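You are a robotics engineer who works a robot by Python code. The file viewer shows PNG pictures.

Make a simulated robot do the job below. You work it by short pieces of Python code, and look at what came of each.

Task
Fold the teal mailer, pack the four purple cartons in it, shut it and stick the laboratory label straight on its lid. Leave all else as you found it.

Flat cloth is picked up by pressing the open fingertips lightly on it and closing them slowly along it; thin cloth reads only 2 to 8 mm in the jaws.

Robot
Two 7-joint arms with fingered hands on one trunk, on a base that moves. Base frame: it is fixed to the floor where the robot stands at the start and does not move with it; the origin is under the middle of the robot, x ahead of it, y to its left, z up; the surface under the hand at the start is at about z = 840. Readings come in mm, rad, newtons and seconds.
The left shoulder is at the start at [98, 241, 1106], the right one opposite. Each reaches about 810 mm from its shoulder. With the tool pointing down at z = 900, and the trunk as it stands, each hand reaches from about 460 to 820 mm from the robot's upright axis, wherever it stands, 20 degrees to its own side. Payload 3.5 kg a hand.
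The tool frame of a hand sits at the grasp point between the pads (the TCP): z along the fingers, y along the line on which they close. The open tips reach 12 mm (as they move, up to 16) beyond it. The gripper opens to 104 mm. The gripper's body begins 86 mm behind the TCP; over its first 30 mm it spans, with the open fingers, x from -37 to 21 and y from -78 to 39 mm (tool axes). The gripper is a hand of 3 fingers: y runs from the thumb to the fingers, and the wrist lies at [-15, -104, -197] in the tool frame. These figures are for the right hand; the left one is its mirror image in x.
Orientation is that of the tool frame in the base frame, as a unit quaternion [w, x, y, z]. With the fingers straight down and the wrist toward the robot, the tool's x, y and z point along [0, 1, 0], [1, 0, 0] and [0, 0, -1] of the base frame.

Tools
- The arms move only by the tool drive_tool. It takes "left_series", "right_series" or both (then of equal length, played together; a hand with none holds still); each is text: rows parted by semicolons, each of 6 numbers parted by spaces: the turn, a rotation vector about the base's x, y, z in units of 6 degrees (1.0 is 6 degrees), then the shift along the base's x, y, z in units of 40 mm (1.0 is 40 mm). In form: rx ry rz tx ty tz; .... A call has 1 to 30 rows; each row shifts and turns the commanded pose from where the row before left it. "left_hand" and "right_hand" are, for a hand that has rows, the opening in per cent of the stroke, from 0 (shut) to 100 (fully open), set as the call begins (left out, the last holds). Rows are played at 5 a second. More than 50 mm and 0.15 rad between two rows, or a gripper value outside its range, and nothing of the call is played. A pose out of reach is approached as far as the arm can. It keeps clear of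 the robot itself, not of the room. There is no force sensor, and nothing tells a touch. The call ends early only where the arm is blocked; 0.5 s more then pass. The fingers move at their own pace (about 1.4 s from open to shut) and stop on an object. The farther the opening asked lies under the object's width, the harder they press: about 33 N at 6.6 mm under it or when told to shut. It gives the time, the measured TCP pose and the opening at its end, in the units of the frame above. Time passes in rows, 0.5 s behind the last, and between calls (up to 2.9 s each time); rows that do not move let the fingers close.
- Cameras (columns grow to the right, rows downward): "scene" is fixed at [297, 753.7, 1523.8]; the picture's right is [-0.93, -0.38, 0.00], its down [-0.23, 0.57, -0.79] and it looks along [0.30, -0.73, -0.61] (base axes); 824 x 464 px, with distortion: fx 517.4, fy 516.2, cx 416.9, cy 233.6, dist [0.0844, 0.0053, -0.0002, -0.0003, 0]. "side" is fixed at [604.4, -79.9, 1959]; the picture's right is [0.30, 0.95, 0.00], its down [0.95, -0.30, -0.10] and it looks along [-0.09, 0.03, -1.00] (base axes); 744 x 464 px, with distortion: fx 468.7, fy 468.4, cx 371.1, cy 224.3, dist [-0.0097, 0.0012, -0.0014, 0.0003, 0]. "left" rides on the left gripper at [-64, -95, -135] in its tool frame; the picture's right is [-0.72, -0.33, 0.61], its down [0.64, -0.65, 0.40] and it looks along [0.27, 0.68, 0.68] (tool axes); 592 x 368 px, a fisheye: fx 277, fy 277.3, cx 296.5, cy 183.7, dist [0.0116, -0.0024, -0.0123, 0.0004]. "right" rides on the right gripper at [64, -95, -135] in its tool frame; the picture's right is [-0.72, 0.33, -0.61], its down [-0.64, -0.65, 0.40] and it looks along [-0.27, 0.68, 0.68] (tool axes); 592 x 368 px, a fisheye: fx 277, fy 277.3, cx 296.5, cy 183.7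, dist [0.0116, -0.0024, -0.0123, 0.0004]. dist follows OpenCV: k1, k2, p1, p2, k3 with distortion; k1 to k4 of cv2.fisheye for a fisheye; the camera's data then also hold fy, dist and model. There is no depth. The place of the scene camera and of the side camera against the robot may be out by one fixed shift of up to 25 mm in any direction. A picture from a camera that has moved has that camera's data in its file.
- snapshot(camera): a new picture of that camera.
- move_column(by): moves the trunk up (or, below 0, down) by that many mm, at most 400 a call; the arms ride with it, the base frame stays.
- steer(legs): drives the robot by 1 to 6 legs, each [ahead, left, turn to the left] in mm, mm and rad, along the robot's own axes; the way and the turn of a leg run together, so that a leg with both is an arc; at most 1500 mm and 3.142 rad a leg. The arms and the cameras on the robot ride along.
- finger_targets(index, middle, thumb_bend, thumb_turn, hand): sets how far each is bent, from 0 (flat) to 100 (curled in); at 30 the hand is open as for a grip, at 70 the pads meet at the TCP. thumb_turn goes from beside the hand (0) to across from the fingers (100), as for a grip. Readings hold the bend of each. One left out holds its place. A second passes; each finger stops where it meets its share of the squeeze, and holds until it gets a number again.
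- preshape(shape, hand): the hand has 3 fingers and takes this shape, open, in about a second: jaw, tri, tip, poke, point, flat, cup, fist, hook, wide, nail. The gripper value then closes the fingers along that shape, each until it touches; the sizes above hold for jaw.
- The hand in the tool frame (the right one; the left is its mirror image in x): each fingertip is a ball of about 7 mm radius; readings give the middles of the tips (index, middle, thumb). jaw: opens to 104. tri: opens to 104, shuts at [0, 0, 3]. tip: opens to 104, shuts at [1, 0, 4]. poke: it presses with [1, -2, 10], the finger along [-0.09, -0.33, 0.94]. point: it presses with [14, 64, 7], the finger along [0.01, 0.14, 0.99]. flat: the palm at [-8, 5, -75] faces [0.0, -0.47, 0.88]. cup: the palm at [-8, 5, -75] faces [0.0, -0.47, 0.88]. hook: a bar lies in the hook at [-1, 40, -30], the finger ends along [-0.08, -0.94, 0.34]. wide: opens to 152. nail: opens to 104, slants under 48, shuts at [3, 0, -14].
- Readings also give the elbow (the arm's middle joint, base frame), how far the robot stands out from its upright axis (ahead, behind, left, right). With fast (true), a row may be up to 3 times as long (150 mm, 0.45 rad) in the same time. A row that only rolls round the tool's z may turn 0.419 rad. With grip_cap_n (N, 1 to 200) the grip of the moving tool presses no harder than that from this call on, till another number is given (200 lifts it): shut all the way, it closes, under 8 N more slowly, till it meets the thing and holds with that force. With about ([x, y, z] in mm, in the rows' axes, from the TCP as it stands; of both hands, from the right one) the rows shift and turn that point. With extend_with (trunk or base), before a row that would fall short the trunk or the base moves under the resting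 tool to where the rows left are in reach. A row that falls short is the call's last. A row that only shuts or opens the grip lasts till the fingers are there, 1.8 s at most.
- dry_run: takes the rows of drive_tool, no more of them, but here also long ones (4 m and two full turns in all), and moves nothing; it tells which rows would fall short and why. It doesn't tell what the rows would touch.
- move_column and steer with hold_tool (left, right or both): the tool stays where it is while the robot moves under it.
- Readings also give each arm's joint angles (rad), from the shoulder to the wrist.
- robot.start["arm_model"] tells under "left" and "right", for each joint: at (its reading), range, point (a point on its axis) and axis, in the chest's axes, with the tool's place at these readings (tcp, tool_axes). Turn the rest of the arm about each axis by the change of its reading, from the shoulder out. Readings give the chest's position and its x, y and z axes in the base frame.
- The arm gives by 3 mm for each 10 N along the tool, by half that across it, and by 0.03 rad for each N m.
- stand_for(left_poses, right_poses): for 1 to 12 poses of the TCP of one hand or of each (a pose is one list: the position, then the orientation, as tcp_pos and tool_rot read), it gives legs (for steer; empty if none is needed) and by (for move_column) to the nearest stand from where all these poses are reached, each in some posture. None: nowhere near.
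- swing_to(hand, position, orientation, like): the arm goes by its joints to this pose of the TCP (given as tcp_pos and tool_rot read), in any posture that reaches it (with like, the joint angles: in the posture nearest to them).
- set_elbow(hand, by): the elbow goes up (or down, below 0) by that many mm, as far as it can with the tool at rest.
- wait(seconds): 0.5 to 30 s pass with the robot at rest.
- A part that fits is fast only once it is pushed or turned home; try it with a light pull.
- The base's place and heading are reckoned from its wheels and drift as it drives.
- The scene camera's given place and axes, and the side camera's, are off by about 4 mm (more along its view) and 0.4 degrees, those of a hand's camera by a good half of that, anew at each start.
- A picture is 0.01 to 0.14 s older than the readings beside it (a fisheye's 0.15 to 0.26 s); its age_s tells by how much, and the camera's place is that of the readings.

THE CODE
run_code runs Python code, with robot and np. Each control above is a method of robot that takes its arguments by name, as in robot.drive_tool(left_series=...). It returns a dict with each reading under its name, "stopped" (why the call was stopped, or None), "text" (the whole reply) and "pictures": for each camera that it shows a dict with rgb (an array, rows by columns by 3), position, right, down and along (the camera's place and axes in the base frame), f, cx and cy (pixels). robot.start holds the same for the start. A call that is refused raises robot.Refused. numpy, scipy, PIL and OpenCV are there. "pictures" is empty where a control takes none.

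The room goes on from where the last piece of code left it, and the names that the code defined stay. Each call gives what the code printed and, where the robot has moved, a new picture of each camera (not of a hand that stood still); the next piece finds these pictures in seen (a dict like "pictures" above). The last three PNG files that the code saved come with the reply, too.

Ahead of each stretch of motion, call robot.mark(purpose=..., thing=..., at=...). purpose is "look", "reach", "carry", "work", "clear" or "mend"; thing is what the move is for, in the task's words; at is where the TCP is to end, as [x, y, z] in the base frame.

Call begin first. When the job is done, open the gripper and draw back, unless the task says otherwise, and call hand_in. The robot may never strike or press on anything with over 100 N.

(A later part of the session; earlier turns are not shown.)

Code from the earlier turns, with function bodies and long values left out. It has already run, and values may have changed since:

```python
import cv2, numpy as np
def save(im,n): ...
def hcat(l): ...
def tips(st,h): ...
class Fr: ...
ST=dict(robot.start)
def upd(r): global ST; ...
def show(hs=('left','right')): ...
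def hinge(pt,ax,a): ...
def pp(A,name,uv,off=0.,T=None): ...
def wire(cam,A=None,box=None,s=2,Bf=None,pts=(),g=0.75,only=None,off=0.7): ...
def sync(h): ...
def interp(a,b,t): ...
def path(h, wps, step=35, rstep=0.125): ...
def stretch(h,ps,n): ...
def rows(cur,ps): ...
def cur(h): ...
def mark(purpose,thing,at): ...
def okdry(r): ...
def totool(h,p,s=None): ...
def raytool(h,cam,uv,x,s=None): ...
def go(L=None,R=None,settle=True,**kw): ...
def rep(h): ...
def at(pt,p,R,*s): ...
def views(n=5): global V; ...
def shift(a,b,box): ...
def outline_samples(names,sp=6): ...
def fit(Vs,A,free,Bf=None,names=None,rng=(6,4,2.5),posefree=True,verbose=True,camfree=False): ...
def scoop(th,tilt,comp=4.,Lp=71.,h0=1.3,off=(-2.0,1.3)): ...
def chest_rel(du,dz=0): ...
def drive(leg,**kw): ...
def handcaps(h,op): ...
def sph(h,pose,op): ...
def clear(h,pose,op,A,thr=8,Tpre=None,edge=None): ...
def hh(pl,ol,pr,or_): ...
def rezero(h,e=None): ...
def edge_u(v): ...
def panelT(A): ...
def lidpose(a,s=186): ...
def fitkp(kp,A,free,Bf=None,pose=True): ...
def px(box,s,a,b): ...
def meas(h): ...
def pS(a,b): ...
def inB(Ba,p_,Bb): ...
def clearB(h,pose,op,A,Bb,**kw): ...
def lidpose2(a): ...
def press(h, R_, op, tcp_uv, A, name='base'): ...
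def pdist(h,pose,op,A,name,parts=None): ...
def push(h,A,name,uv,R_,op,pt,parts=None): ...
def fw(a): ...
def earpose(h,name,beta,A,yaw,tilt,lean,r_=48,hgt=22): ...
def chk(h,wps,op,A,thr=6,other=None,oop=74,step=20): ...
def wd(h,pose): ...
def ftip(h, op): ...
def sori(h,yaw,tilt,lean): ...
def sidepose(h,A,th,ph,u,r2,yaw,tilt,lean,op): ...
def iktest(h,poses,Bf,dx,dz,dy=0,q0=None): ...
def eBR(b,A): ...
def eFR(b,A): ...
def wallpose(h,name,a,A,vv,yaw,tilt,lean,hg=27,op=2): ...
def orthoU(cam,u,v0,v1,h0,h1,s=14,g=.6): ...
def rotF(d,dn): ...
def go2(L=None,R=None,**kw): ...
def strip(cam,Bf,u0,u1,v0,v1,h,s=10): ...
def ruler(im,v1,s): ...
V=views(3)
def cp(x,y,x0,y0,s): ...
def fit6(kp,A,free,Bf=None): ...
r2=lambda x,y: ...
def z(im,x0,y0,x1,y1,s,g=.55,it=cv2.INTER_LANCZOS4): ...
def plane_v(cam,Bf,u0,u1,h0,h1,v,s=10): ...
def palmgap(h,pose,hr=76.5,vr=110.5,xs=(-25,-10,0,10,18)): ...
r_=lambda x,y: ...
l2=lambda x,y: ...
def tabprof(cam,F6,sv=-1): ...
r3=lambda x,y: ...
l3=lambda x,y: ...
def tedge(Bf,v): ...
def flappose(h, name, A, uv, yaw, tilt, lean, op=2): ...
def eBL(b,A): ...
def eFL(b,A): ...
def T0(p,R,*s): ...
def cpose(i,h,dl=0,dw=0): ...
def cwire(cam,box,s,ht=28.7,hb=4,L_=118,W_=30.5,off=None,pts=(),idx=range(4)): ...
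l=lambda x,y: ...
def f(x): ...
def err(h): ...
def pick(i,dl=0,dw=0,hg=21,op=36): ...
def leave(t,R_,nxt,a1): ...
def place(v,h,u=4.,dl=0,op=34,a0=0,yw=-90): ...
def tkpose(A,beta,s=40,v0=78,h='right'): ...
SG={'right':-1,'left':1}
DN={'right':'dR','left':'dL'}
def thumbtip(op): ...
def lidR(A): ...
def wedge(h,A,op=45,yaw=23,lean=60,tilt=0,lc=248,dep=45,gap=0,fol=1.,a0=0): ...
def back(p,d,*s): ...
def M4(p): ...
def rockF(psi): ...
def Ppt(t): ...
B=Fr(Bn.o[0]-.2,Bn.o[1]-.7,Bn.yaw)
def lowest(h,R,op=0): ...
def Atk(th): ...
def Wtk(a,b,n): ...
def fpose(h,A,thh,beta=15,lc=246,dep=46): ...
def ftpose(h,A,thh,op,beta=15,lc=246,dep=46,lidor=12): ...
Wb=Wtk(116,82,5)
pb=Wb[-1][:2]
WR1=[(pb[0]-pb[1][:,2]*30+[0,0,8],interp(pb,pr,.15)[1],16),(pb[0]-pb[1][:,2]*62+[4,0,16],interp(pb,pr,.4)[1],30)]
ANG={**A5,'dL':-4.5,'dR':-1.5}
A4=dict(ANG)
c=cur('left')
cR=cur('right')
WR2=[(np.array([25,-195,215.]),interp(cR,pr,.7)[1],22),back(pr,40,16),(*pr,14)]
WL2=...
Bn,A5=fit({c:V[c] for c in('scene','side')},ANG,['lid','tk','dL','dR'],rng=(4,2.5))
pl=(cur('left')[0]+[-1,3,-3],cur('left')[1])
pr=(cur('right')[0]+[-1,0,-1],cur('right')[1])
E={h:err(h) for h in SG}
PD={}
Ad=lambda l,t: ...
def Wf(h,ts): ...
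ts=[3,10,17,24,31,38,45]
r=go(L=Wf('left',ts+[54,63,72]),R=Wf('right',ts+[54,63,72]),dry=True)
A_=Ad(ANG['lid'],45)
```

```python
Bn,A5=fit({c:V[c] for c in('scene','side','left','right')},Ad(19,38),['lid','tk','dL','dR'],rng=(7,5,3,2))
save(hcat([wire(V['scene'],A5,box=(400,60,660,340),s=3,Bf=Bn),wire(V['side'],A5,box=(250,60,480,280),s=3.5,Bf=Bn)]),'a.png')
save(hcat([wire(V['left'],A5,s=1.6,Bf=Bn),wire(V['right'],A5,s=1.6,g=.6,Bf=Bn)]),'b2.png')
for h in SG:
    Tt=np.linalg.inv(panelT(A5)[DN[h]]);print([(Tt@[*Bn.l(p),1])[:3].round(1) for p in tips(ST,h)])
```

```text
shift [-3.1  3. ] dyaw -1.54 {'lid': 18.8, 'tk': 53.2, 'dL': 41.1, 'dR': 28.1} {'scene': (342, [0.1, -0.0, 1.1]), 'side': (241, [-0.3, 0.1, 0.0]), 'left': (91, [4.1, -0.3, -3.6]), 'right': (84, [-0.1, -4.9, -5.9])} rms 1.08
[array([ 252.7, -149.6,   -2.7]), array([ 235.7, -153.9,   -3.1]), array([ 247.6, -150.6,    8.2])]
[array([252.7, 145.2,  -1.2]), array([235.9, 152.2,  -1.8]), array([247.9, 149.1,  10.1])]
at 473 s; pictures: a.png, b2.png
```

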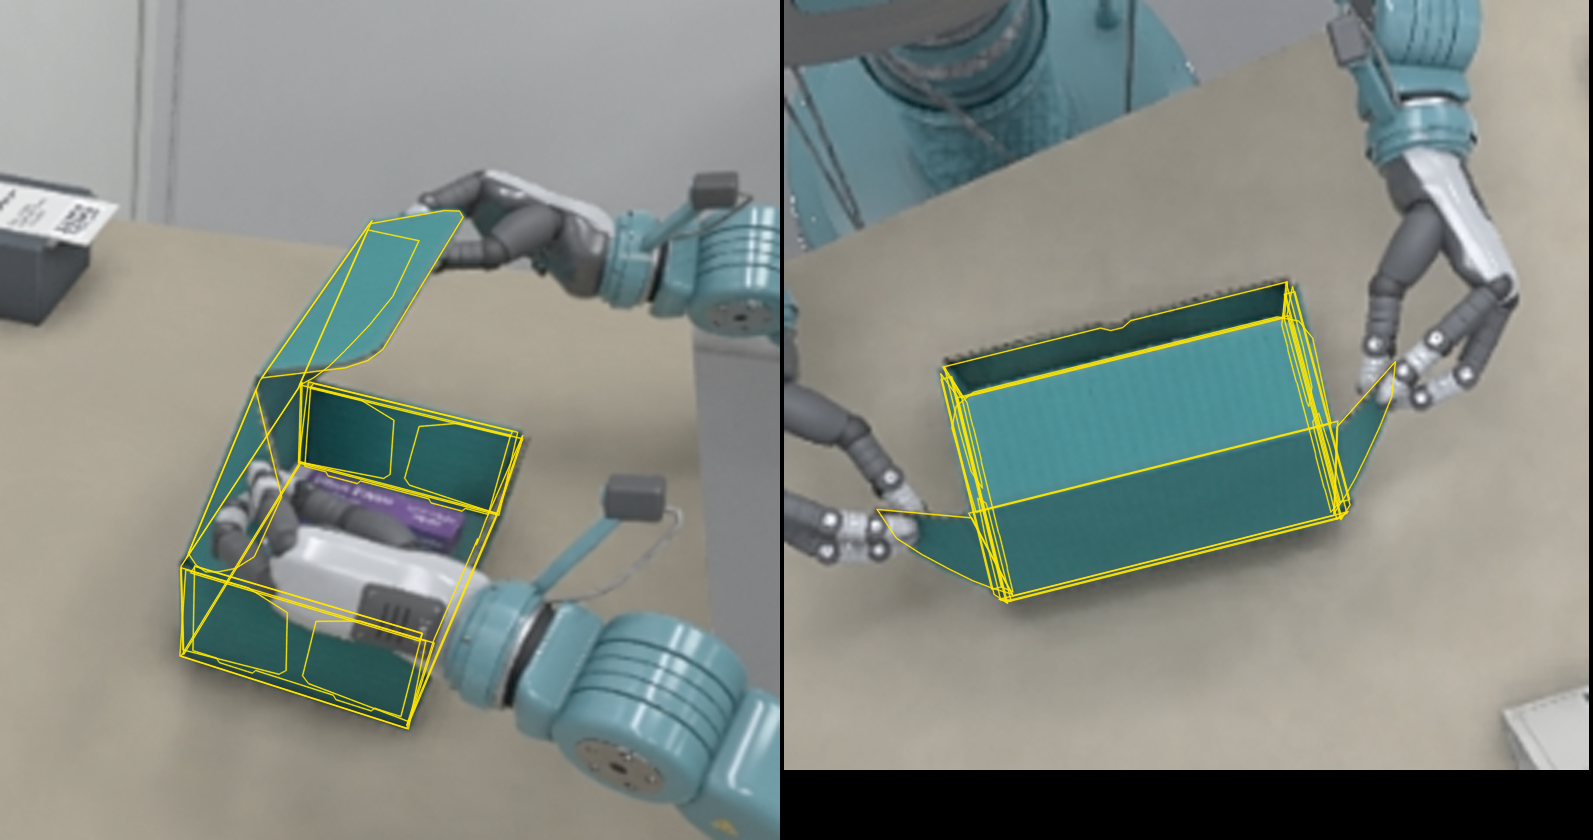

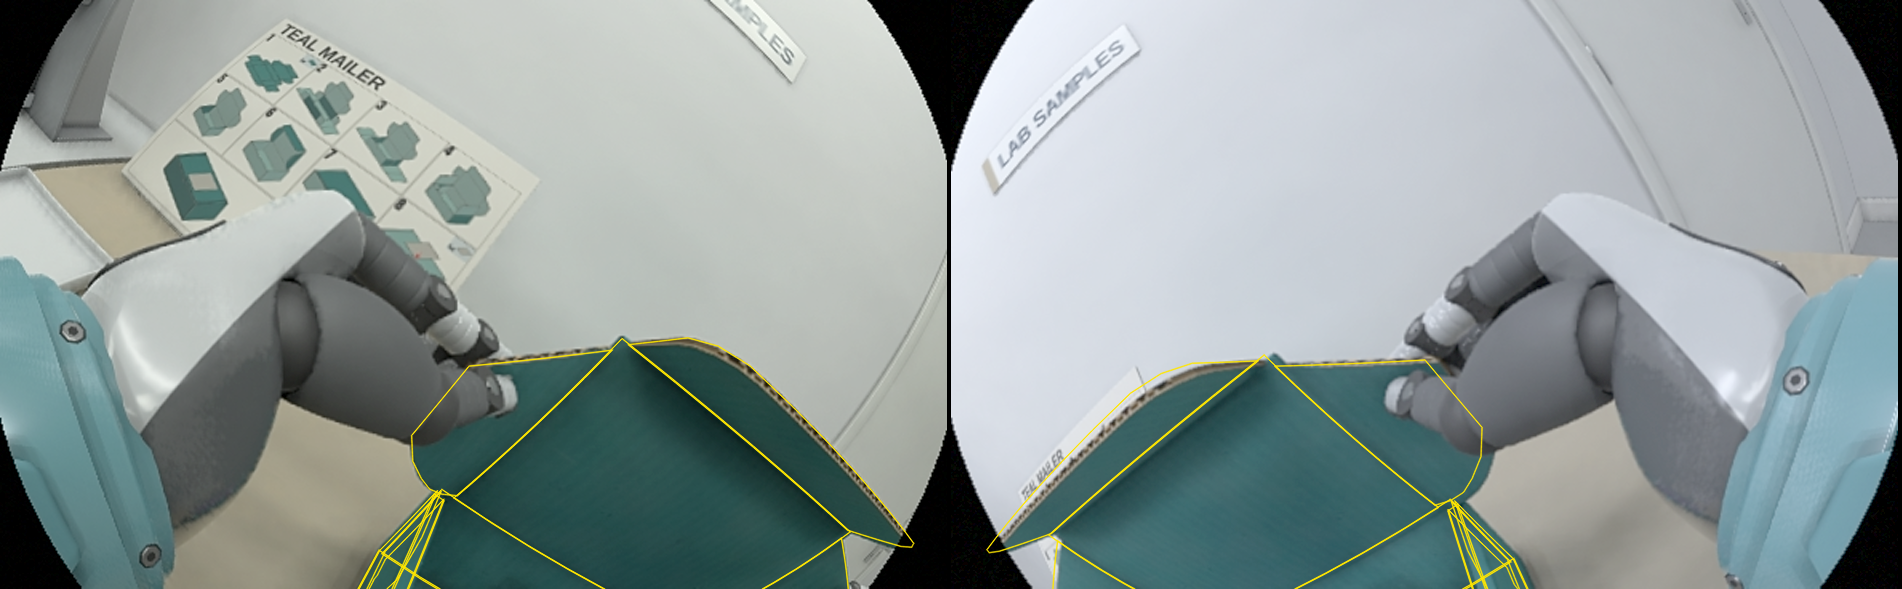

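```python
B=Fr(Bn.o[0]-.3,Bn.o[1]-1.0,Bn.yaw);ANG=dict(A5)
E={'left':np.array([0.,-.5,.8]),'right':np.array([1.3,-6.5,2.4])}
def Wf2(h,t0,t1,h0,h1,n):
    W=[];c=cur(h)
    p0=fpose(h,Ad(ANG['lid'],t0),h0,lc=245,dep=45);d0=c[0]-(p0[0]-E[h])
    print(h,'offset',d0.round(1))
    for s in np.linspace(0,1,n+1)[1:]:
        p=fpose(h,Ad(ANG['lid'],t0+(t1-t0)*s),h0+(h1-h0)*s,lc=245,dep=45);W.append((p[0]-E[h]+d0*[1-s,1-s,1],p[1],50))
    return W
WL=Wf2('left',ANG['dL'],75,41,53,6);WR=Wf2('right',ANG['dR'],75,41,57,6)
r=go(L=WL,R=WR,dry=True);assert 'every row is in reach' in r['text']
go(L=WL,R=WR,hold=0)
views(3)
Bn,A5=fit({c:V[c] for c in('scene','side','left','right')},Ad(19,72),['lid','tk','dL','dR'],rng=(7,5,3,2))
save(hcat([wire(V['scene'],A5,box=(400,60,660,340),s=3,Bf=Bn),wire(V['side'],A5,box=(250,60,480,280),s=3.5,Bf=Bn)]),'a.png')
save(hcat([wire(V['left'],A5,s=1.6,Bf=Bn),wire(V['right'],A5,s=1.6,g=.6,Bf=Bn)]),'b2.png')
for h in SG:
    Tt=np.linalg.inv(panelT(A5)[DN[h]]);print([(Tt@[*Bn.l(p),1])[:3].round(1) for p in tips(ST,h)])
```

```text
left offset [-0.2 -0.5  0.9]
right offset [-0.4  0.4  0.8]
dry 6 rows: every row is in reach
left fingertips at the last pose, as now bent (base frame): [[445.0, 43.0, 1009.0], [445.0, 48.0, 992.0], [437.0, 37.0, 1002.0]]
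right fingertips at the last pose, as now bent (base frame): [[427.0, -188.0, 1009.0], [429.0, -192.0, 992.0], [421.0, -181.0, 1002.0]]
left err [0.2 0.  2. ] [-0.4 -0.5  0.5] fkerr [0.5 0.7 2.3] ft [[-6.5, 4.3, 5.2], [11.2, 3.2, 2.4], [-0.5, -8.4, 2.7]]
left tcp [  8.4 120.1 164.7] open 0.2 tips [[14.8, 119.6, 171.5], [12.7, 122.9, 154.0], [5.8, 111.7, 163.8]] q [-0.035, 0.204, -0.372, 2.168, -0.651, -0.438, 2.147]
right err [ 0.8 -9.6  3.3] [ 0.3 -0.3 -1.9] fkerr [ 0.7 -8.9  4.6] ft [[5.2, 2.8, 2.8], [-10.7, 3.2, 3.2], [1.6, -8.6, 1.9]]
right tcp [   7.5 -122.5  164.3] open 0.0 tips [[11.2, -122.7, 169.7], [12.2, -125.1, 154.0], [4.8, -113.9, 164.7]] q [0.005, 0.26, -0.754, 2.208, -1.33, -1.131, 2.623]
shift [-2.8  1.1] dyaw -0.55 {'lid': 17.4, 'tk': 54.8, 'dL': 77.3, 'dR': 76.2} {'scene': (346, [-0.1, -0.1, 0.8]), 'side': (175, [0.1, 0.8, -0.0]), 'left': (87, [0.0, 0.0, -2.3]), 'right': (53, [-3.1, -1.5, -5.0])} rms 1.06
[array([ 252. , -148.3,   -6.3]), array([ 236.4, -151.3,   -7.9]), array([ 248.5, -153.5,    4. ])]
[array([253.5, 145.4,  -2.5]), array([236.9, 152. ,  -4.4]), array([248. , 153.9,   7.6])]
at 477 s; pictures: scene, right, left, side, a.png, b2.png
```

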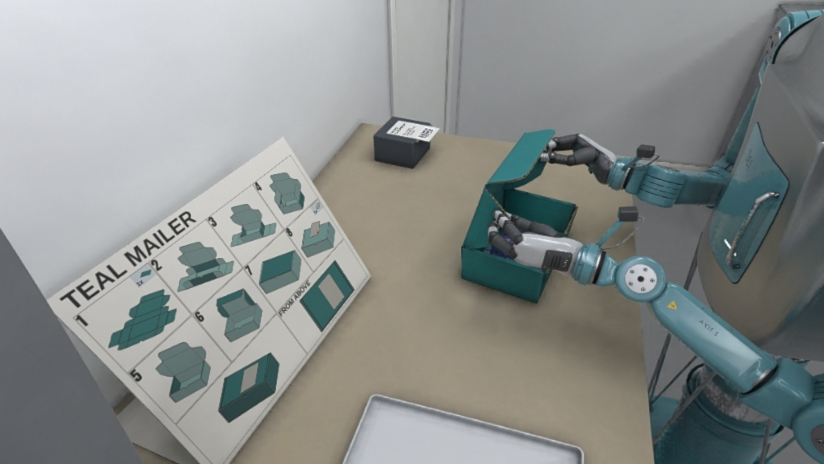

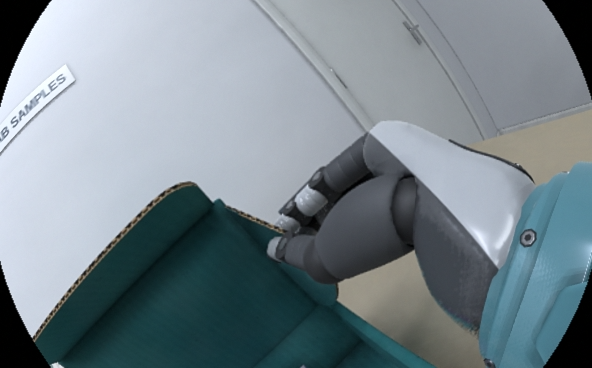

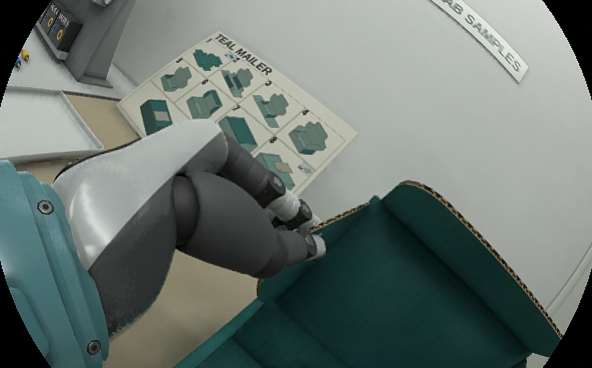

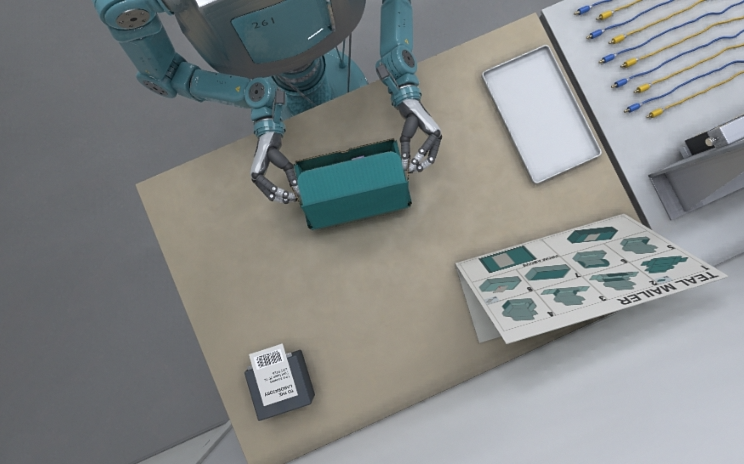

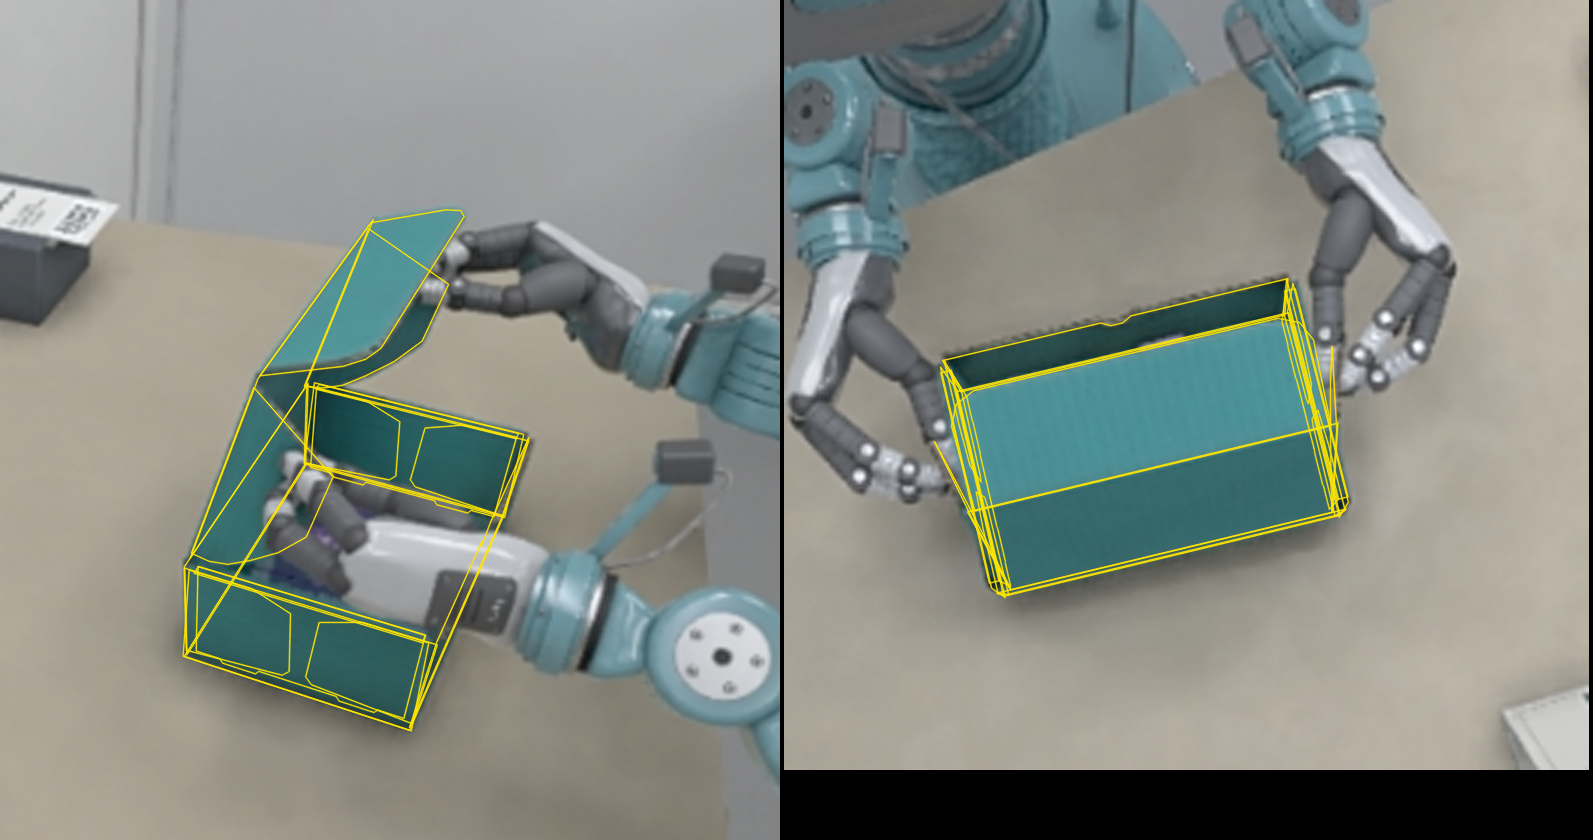

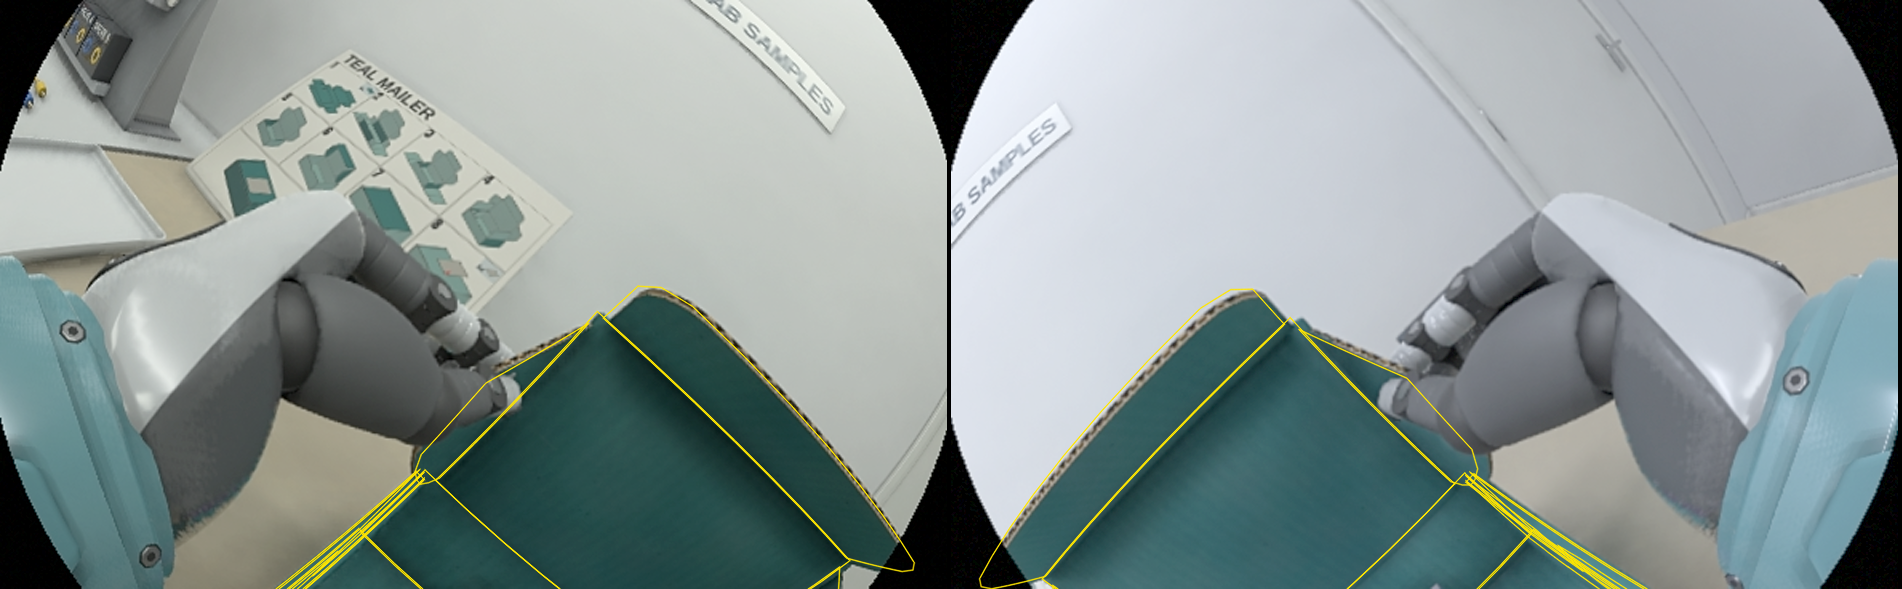

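```python
r=robot.snapshot(camera='side');print(r['text'][:1500])
print(ST['right_elbow'],B.l(ST['right_elbow']),B.l(ST['left_elbow']))
save(z(V['side']['rgb'],80,0,480,260,3.5,.7),'a.png')
```

```text
taken
[38.8, -407.9, 909.8] [-362.193828   -359.33140152   69.8       ] [-472.89449203  222.72492134   72.3       ]
at 477 s; pictures: a.png
```

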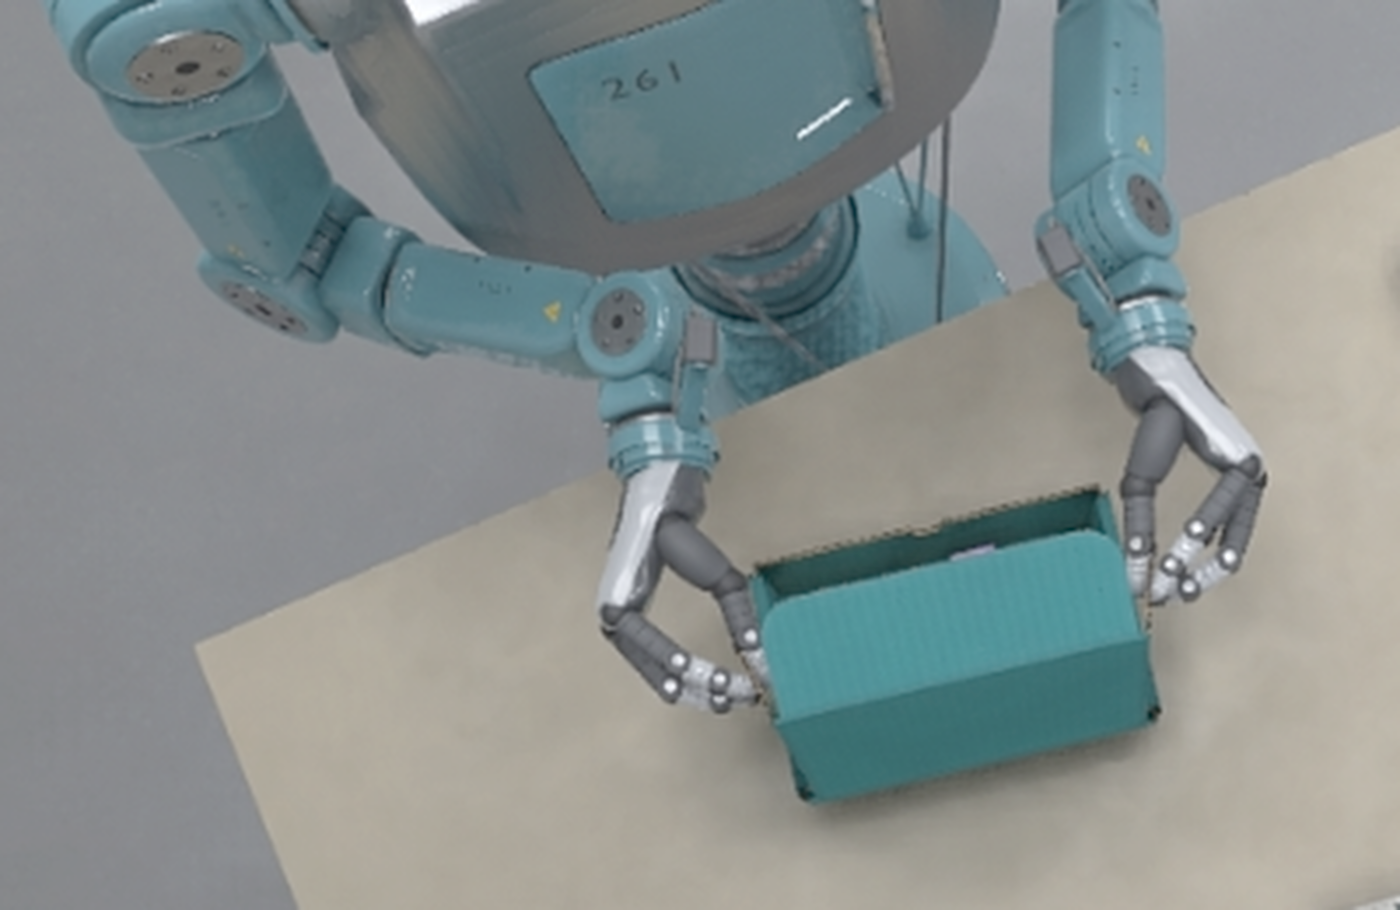

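```python
B=Fr(Bn.o[0]-.3,Bn.o[1]-1.0,Bn.yaw);ANG=dict(A5)
def itip(h,op): return np.array([6. if h=='right' else -6.,op/2+7.0-(3 if op<5 else 0),3.6])
def ipose(h,A,R,op,lc,dep,r=7.3): return at(itip(h,op),pp(A,DN[h],(lc,SG[h]*(105.5+dep)),-.3-r),R)
OP=44
def RT(h,thh,beta=15,lidor=17): return fpose(h,{**ANG,'lid':lidor},thh,beta)[1]
seqT=[(15,84,51,42),(30,90,46,41),(OP,94,40,40),(OP,97,33,39),(OP,99,26,38),(OP,100,19,37),(OP,100,12,36)]
PT={h:[ipose(h,Ad(17.4,t),RT(h,thh+(3 if h=='right' and thh>35 else 0)),op,252,dep) for op,t,thh,dep in seqT] for h in SG}
seqC=[(24,6,17,16,36),(31,0,19,14,35.5),(38,-5,22,12,35),(45,-9,25,9,34.5),(52,-12,28,6,34),(58,-14,30,3,34),(63,-15,32,0,34)]
PC={h:[ipose(h,Ad(l,100),RT(h,thh,b,lo),OP,252,dep) for l,thh,b,lo,dep in seqC] for h in SG}
for h in SG: print(h,meas(h)[0].round(),[p[0].round().tolist() for p in PT[h][:3]]);print(' ',iktest(h,PT[h]+PC[h],B,0,0),[wd(h,p) for p in PT[h]+PC[h]])
for i,s in enumerate(seqT): print(s,clear('right',PT['right'][i],s[0],Ad(17.4,s[1]),12),pdist('right',PT['right'][i],s[0],Ad(17.4,s[1]),'dR',['m'])[0].round(1))
for i,s in enumerate(seqC): print(s,clear('right',PC['right'][i],OP,Ad(s[0],100),12),PC['right'][i][0].round())
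r=go(L=[(*p,50) for p in PT['left']+PC['left']],R=[(*p,50) for p in PT['right']+PC['right']],dry=True)
```

```text
right [  12. -122.  164.] [[3.0, -109.0, 162.0], [-3.0, -100.0, 161.0], [-9.0, -94.0, 159.0]]
  ['0/0.3(j4)', '0/0.2(j4)', '0/0.2(j4)', '0/0.2(j4)', '0/0.2(j4)', '0/0.2(j4)', '0/0.2(j4)', '0/0.2(j4)', '0/0.2(j4)', '0/0.2(j4)', '0/0.2(j4)', '0/0.2(j4)', '0/0.2(j4)', '0/0.3(j4)'] [304, 298, 290, 279, 277, 279, 286, 284, 286, 288, 290, 294, 299, 302]
left [ 10. 120. 165.] [[2.0, 109.0, 162.0], [-4.0, 101.0, 161.0], [-9.0, 96.0, 159.0]]
  ['0/0.3(j4)', '0/0.3(j4)', '0/0.3(j4)', '0/0.3(j4)', '0/0.4(j4)', '0/0.4(j4)', '0/0.5(j4)', '0/0.6(j4)', '0/0.6(j4)', '0/0.6(j4)', '0/0.6(j3)', '0/0.5(j3)', '0/0.5(j3)', '0/0.4(j3)'] [314, 312, 313, 321, 332, 347, 366, 372, 380, 386, 391, 395, 401, 404]
(15, 84, 51, 42) {'dR': ('i', -0.8, 'out')} -1.3
(30, 90, 46, 41) {'dR': ('i', -0.8, 'out')} -1.9
(44, 94, 40, 40) {'dR': ('i', -0.8, 'out')} -2.4
(44, 97, 33, 39) {'dR': ('i', -0.9, 'out')} -2.8
(44, 99, 26, 38) {'dR': ('i', -0.9, 'out')} -3.0
(44, 100, 19, 37) {'dR': ('i', -1.0, 'out')} -3.1
(44, 100, 12, 36) {'dR': ('i', -1.0, 'out')} -3.1
(24, 6, 17, 16, 36) {'dR': ('i', -1.0, 'out')} [ -21. -109.  152.]
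(31, 0, 19, 14, 35.5) {'dR': ('i', -1.1, 'out')} [ -31. -112.  144.]
(38, -5, 22, 12, 35) {'dR': ('i', -1.1, 'out')} [ -39. -115.  136.]
(45, -9, 25, 9, 34.5) {'dR': ('i', -1.1, 'out')} [ -47. -117.  126.]
(52, -12, 28, 6, 34) {'dR': ('i', -1.1, 'out')} [ -52. -119.  116.]
(58, -14, 30, 3, 34) {'dR': ('i', -1.1, 'out')} [ -57. -120.  107.]
(63, -15, 32, 0, 34) {'eFR': ('m', 6.7, 'out'), 'R': ('m', 4.4, 'in'), 'R1': ('m', 3.4, 'out'), 'R2': ('m', 5.4, 'in'), 'dR': ('i', -1.1, 'out')} [ -59. -121.   99.]
dry 15 rows: every row is in reach
left fingertips at the last pose, as now bent (base frame): [[372.0, 41.0, 941.0], [374.0, 52.0, 928.0], [361.0, 50.0, 939.0]]
right fingertips at the last pose, as now bent (base frame): [[354.0, -186.0, 944.0], [355.0, -193.0, 930.0], [343.0, -190.0, 942.0]]
at 477 s; pictures: scene, side
```

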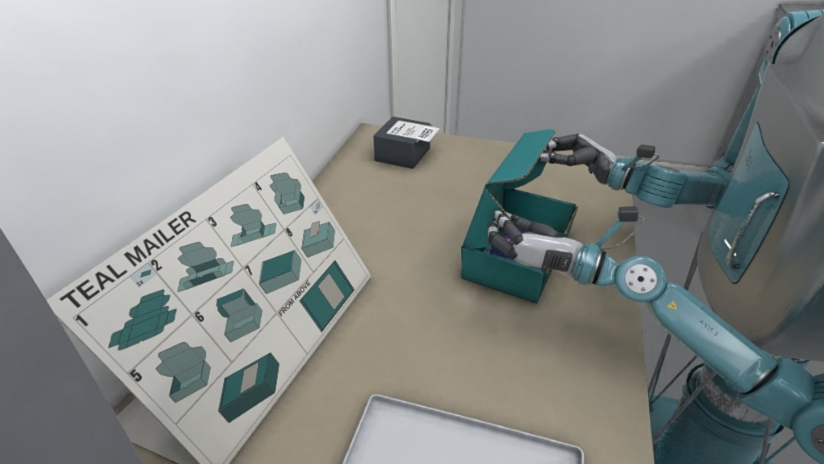

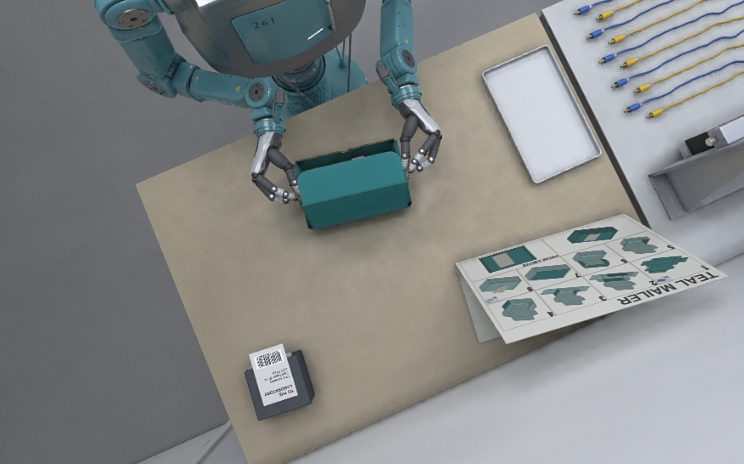

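```python
n=len(seqT)
EL=lambda s:np.array([0,-.5-1.5*s,2.]);ER=lambda s:np.array([1,-8+4.5*s,3.])
WL=[(p[0]-EL((i+1)/n),p[1],50) for i,p in enumerate(PT['left'])];WR=[(p[0]-ER((i+1)/n),p[1],50) for i,p in enumerate(PT['right'])]
mark('work','teal mailer dust flaps',WL[-1][0])
go(L=WL,R=WR,lh=42,rh=42,hold=0)
views(3)
Bn,A5=fit({c:V[c] for c in('scene','side','left','right')},Ad(18,98),['lid','tk','dL','dR'],rng=(7,5,3,2))
save(hcat([wire(V['scene'],A5,box=(400,60,660,340),s=3,Bf=Bn),wire(V['side'],A5,box=(250,60,480,280),s=3.5,Bf=Bn)]),'a.png')
save(hcat([wire(V['left'],A5,s=1.6,Bf=Bn),wire(V['right'],A5,s=1.6,g=.6,Bf=Bn)]),'b2.png')
for h in SG:
    Tt=np.linalg.inv(panelT(A5)[DN[h]]);print([(Tt@[*Bn.l(p),1])[:3].round(1) for p in tips(ST,h)])
```

```text
left err [ 0.6 -1.9  1.4] [-0.4 -0.4 -0. ] fkerr [ 1.1 -1.6  2.1] ft [[-6.1, 25.6, 4.7], [10.3, 28.8, 3.9], [0.3, -30.4, 3.2]]
left tcp [ -9.1 105.7 158.6] open 41.9 tips [[15.5, 105.1, 169.0], [21.0, 110.6, 154.2], [-37.2, 96.4, 151.1]] q [0.531, 0.955, -0.855, 1.979, -0.024, 0.065, 2.21]
right err [-0.  -4.5  2.3] [ 0.2  0.3 -0.5] fkerr [ 2.6 -4.1  3.2] ft [[6.2, 28.4, 4.1], [-10.7, 28.4, 3.6], [0.1, -30.1, 3.4]]
right tcp [ -10.7 -106.6  158.5] open 44.7 tips [[16.5, -107.4, 169.4], [18.9, -112.1, 153.4], [-38.6, -96.8, 151.7]] q [0.131, 0.909, -0.67, 2.321, -0.684, -0.482, 2.628]
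shift [ 0.4 15.7] dyaw -4.14 {'lid': 15.6, 'tk': 58.0, 'dL': 115.2, 'dR': 82.9} {'scene': (327, [-0.1, -0.0, 0.5]), 'side': (209, [0.2, 0.1, 0.0]), 'left': (139, [-2.3, -0.4, -0.6]), 'right': (105, [0.3, -4.0, -0.8])} rms 1.01
[array([ 248.6, -140.8,   -9.8]), array([ 232.3, -141.7,  -14.2]), array([ 241.8, -197.6,    3.9])]
[array([251.3, 156.9,  -5.5]), array([235.8, 152.4,  -9.8]), array([243.7, 211.5, -17.4])]
at 479 s; pictures: scene, right, left, side, a.png, b2.png
```

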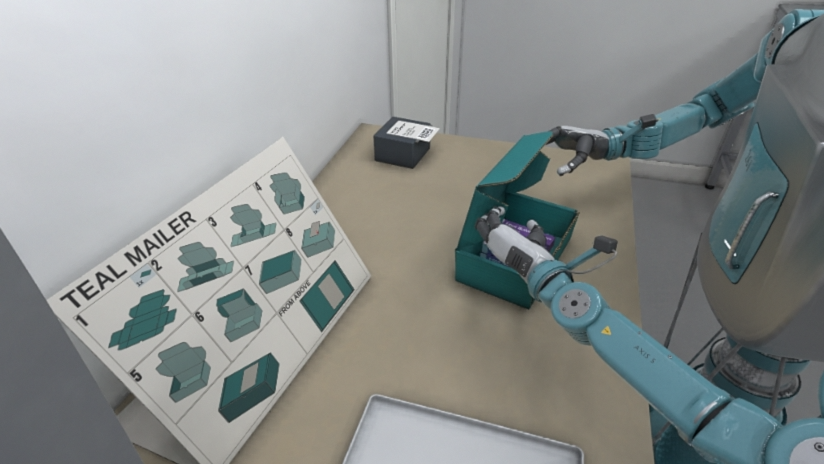

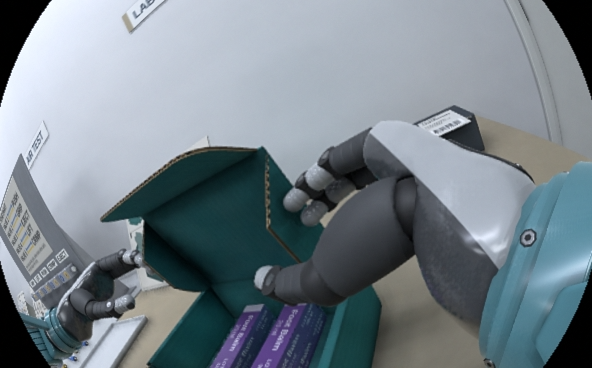

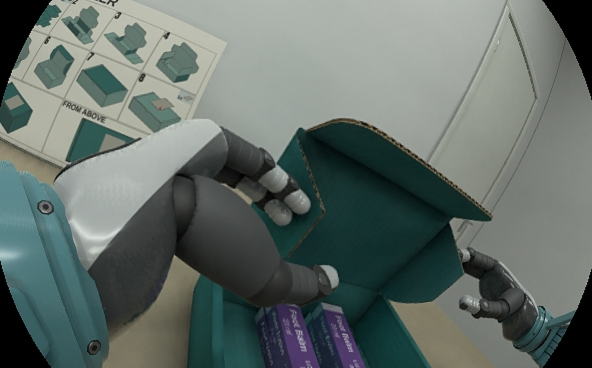

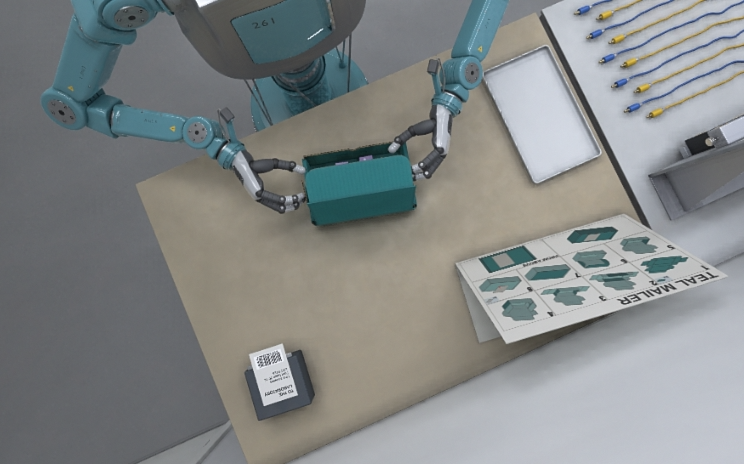

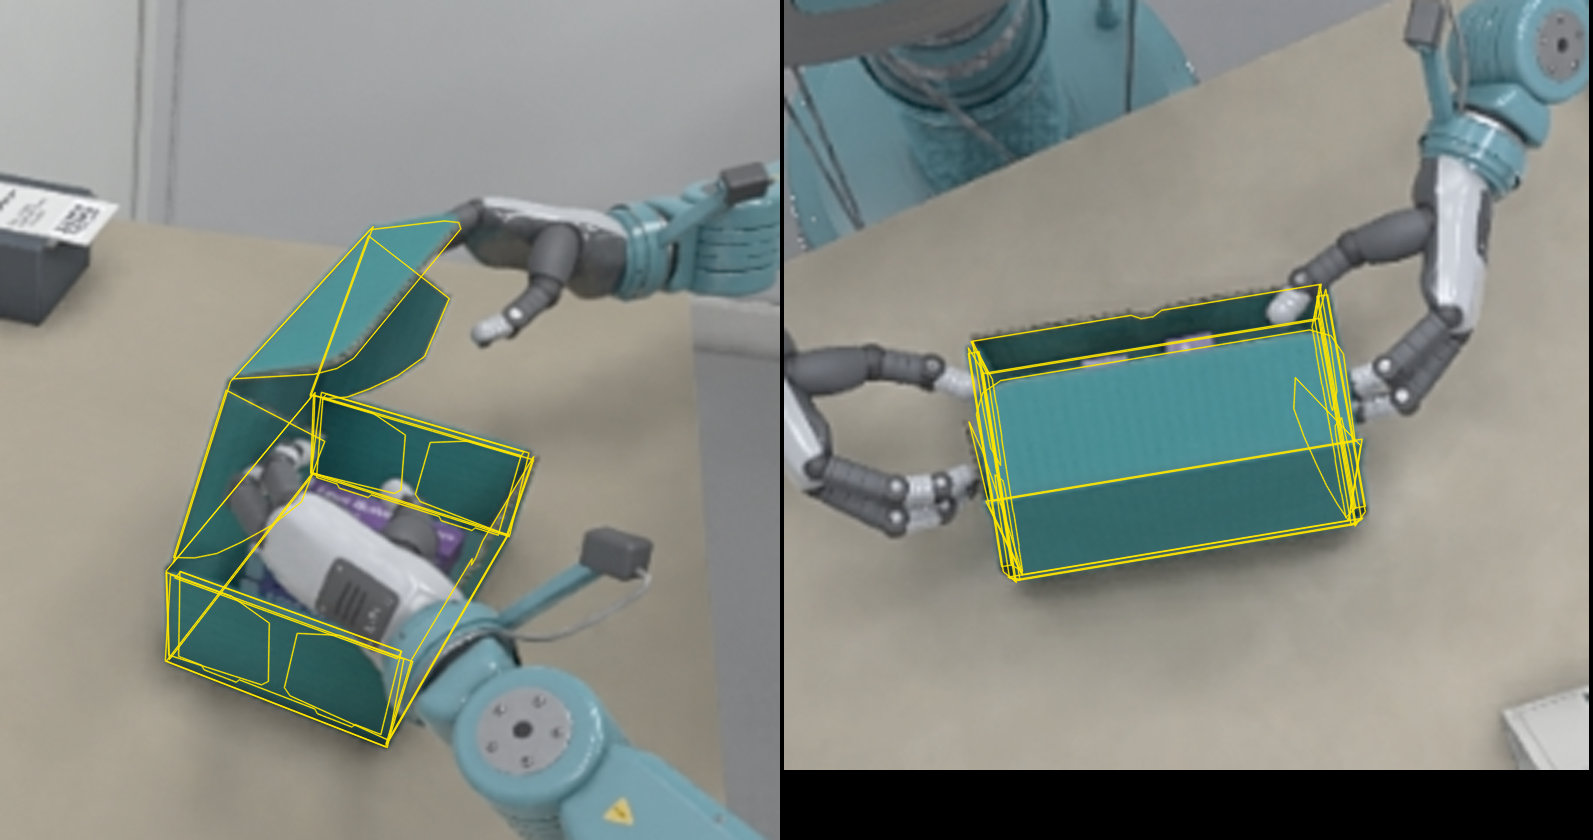

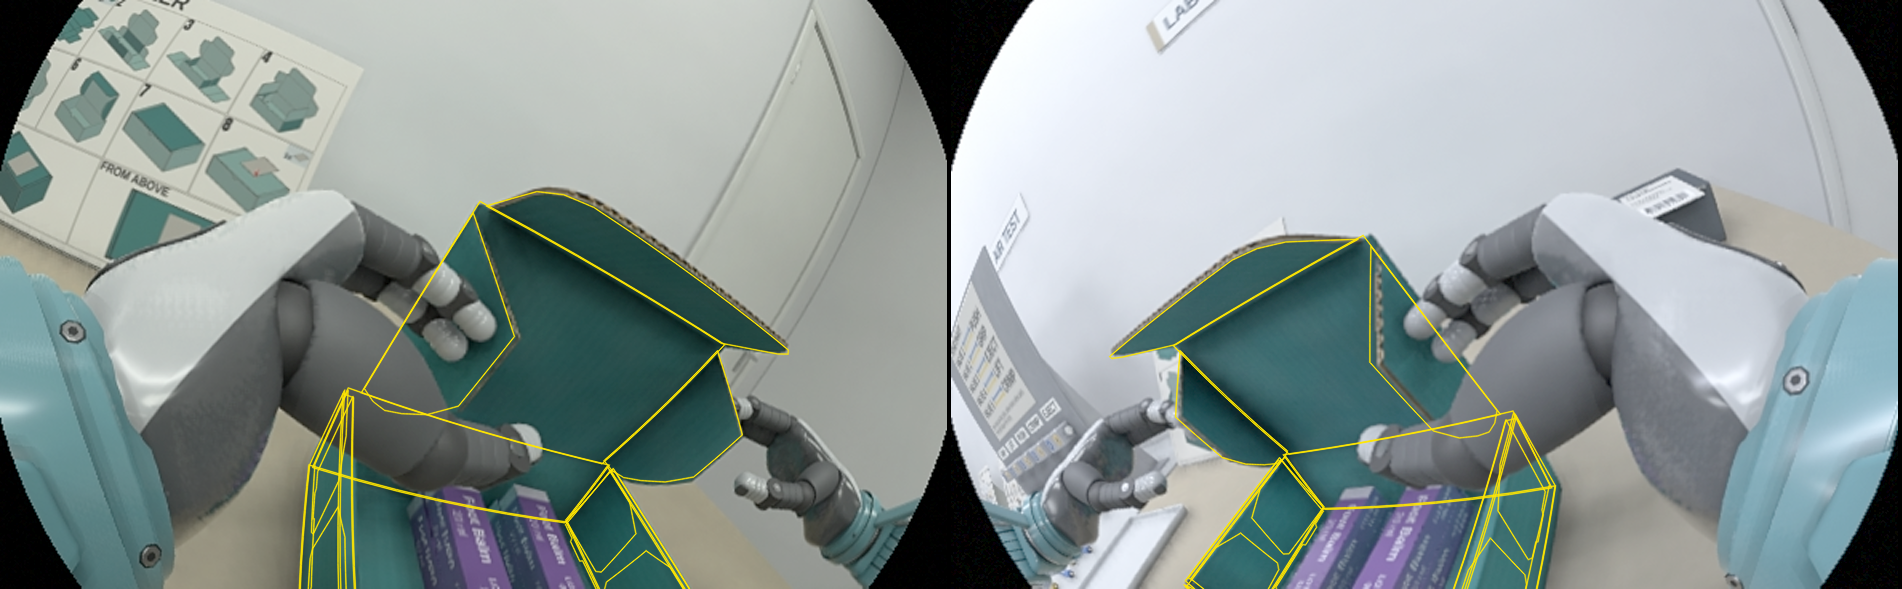

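```python
B=Fr(Bn.o[0]-.3,Bn.o[1]-1.2,Bn.yaw);ANG={**A5,'lid':16.5,'tk':56}
AA=lambda l,tl,tr:{**ANG,'lid':l,'dL':tl,'dR':tr}
for h in SG: print(h,cur(h)[0].round(1),err(h).round(1),np.degrees(np.arctan2(cur(h)[1][1,1],cur(h)[1][0,1])).round())
def tpose(h,A,R,op,lc,dep,r=7.8): return at(thumbtip(op),pp(A,DN[h],(lc,SG[h]*(105.5+dep)),-.7-r),R)
OW=51
RL0=cur('left')[1];RR0=cur('right')[1]
Rw=lambda l:wedge('right',AA(l,98,98),op=OW,yaw=23,lean=66,fol=.75,a0=0)[1]
L1=[ipose('left',AA(16.5,t,0),interp((np.zeros(3),RL0),(np.zeros(3),RT('left',th)),s)[1],44,251,d,r) for t,d,r,th,s in[(100,52,7.3,10,.5),(84,53,7.3,8,1),(70,54,7.3,6,1),(60,52,9,4,1),(58,47,11,2,1),(58,46,11,0,1),(58,46,10,0,1)]]
R1=[ipose('right',AA(16.5,0,t),RR0,44,249,d,r) for t,d,r in[(70,36,8),(56,38,8),(46,40,12)]]
q=lambda n_,o_:pp(AA(16.5,0,0),'lid',(246,-105.5-o_),n_)
Ri=lambda s:interp((np.zeros(3),RR0),(np.zeros(3),Rw(16.5)),s)[1]
R1+=[at(thumbtip(OW),q(72,56),Ri(.3)),at(thumbtip(OW),q(50,66),Ri(.6)),at(thumbtip(OW),q(32,60),Ri(.85)),tpose('right',AA(16.5,0,42),Ri(1),OW,246,54,12)]
for p,t in zip(R1,(70,56,46,44,44,44,44)): print(p[0].round(),clear('right',p,48,AA(16.5,60,t),10),wd('right',p))
for p,t in zip(L1,(100,84,70,61,61,61,61)): print(p[0].round(),clear('left',p,44,AA(16.5,t,44),10))
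for l,t in((16.5,70),(16.5,98),(35,98),(50,98),(57,98)):
    p=tpose('right',AA(l,98,t),Rw(l),OW,246,47);print(l,t,p[0].round(),clear('right',p,OW,AA(l,98,t),10),wd('right',p))
```

```text
right [  -2.4 -117.1  156.2] [ 0.3 -4.5  2.3] -8.0
left [-16.6  92.2 157.2] [ 0.7 -1.8  1.4] 16.0
[  -2. -127.  158.] {'dR': ('i', 0.8, 'out')} 285
[   2. -135.  159.] {'dR': ('i', 1.2, 'out')} 286
[   9. -143.  161.] {'dR': ('i', 5.5, 'out')} 289
[  19. -163.  166.] {} 304
[  40. -168.  170.] {} 337
[  57. -157.  173.] {'dR': ('t', 9.2, 'out')} 368
[  62. -143.  173.] {'dR': ('t', 4.9, 'out')} 383
[-23. 102. 156.] {'dL': ('i', -1.0, 'out')}
[-23. 120. 156.] {'dL': ('i', -0.9, 'out')}
[-19. 133. 157.] {'dL': ('i', -0.9, 'out')}
[-11. 143. 158.] {'dL': ('i', 1.8, 'out')}
[ -5. 144. 160.] {'dL': ('i', 5.3, 'out')}
[ -4. 144. 160.] {'dL': ('i', 5.2, 'out')}
[ -4. 144. 160.] {'dL': ('i', 4.2, 'out')}
16.5 70 [  48. -119.  170.] {'lid': ('i', 9.9, 'out'), 'dR': ('t', -1.8, 'out')} 371
16.5 98 [ 41. -96. 169.] {'lid': ('i', 3.5, 'out'), 'dR': ('t', -1.8, 'out')} 367
35 98 [ 14. -96. 150.] {'lid': ('i', 3.4, 'out'), 'dR': ('t', -1.8, 'out')} 342
50 98 [ -3. -96. 129.] {'lid': ('m', 2.6, 'out'), 'dR': ('t', -1.8, 'out')} 337
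57 98 [ -8. -96. 118.] {'lid': ('m', 1.9, 'out'), 'dR': ('t', -1.8, 'out')} 339
at 479 s; pictures: none, as the robot has not moved
```

```python
eL=np.array([.7,-3,1.4]);eR=np.array([.3,-2,2.3])
WL=[(p[0]-eL,p[1],50) for p in L1];WR=[(p[0]-eR,p[1],50) for p in R1]
r=go(L=WL,R=WR,dry=True);assert 'every row is in reach' in r['text']
mark('mend','teal mailer dust flaps',WR[-1][0])
go(L=WL,R=WR,rh=48,hold=0)
views(3)
Bn,A5=fit({c:V[c] for c in('scene','side','left','right')},AA(16.5,61,44),['lid','tk','dL','dR'],rng=(7,5,3,2))
save(hcat([wire(V['scene'],A5,box=(400,60,660,340),s=3,Bf=Bn),wire(V['side'],A5,box=(250,60,480,280),s=3.5,Bf=Bn)]),'a.png')
save(hcat([wire(V['left'],A5,s=1.6,Bf=Bn),wire(V['right'],A5,s=1.6,g=.6,Bf=Bn)]),'b2.png')
for h in SG:
    Tt=np.linalg.inv(panelT(A5)[DN[h]]);print([(Tt@[*Bn.l(p),1])[:3].round(1) for p in tips(ST,h)])
```

```text
dry 10 rows: every row is in reach
left fingertips at the last pose, as now bent (base frame): [[460.0, 75.0, 1009.0], [467.0, 79.0, 995.0], [408.0, 87.0, 992.0]]
right fingertips at the last pose, as now bent (base frame): [[487.0, -195.0, 1021.0], [492.0, -202.0, 1006.0], [433.0, -213.0, 1008.0]]
left err [ 1.8 -3.5 -0. ] [-0.5 -0.2  0. ] fkerr [ 0.8 -2.7 -0.7] ft [[-6.0, 28.8, 4.2], [10.3, 28.8, 3.9], [0.3, -30.4, 3.2]]
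left tcp [ -3.3 143.1 158.5] open 44.2 tips [[23.8, 137.6, 169.5], [27.2, 142.0, 154.1], [-32.7, 140.0, 150.8]] q [0.939, 1.004, -1.176, 1.597, -0.136, 0.599, 2.459]
right err [ 0.6 -2.2  3.5] [ 0.3  0.2 -0.2] fkerr [-0.1 -2.3  2.7] ft [[5.9, 32.1, 4.3], [-10.8, 31.5, 3.9], [0.3, -31.5, 2.9]]
right tcp [  62.2 -143.3  174.7] open 48.6 tips [[88.4, -125.1, 182.6], [92.9, -131.9, 168.0], [32.5, -152.9, 169.1]] q [1.354, 1.189, -1.6, 1.913, -0.262, 0.206, 2.686]
shift [-0.1  1.5] dyaw -0.29 {'lid': 15.8, 'tk': 58.7, 'dL': 61.3, 'dR': 47.2} {'scene': (241, [-0.3, -0.0, 0.3]), 'side': (254, [0.7, 0.2, 0.0]), 'left': (207, [-1.8, -0.9, -0.8]), 'right': (114, [0.6, -3.1, -0.6])} rms 1.03
[array([249. , -95.9, -35.1]), array([233.8, -99.3, -41.2]), array([ 246.7, -157. ,  -16.8])]
[array([249. , 151. ,  -8.1]), array([233.3, 152.8, -12.2]), array([241.8, 203.8,  18.3])]
at 482 s; pictures: scene, right, left, side, a.png, b2.png
```

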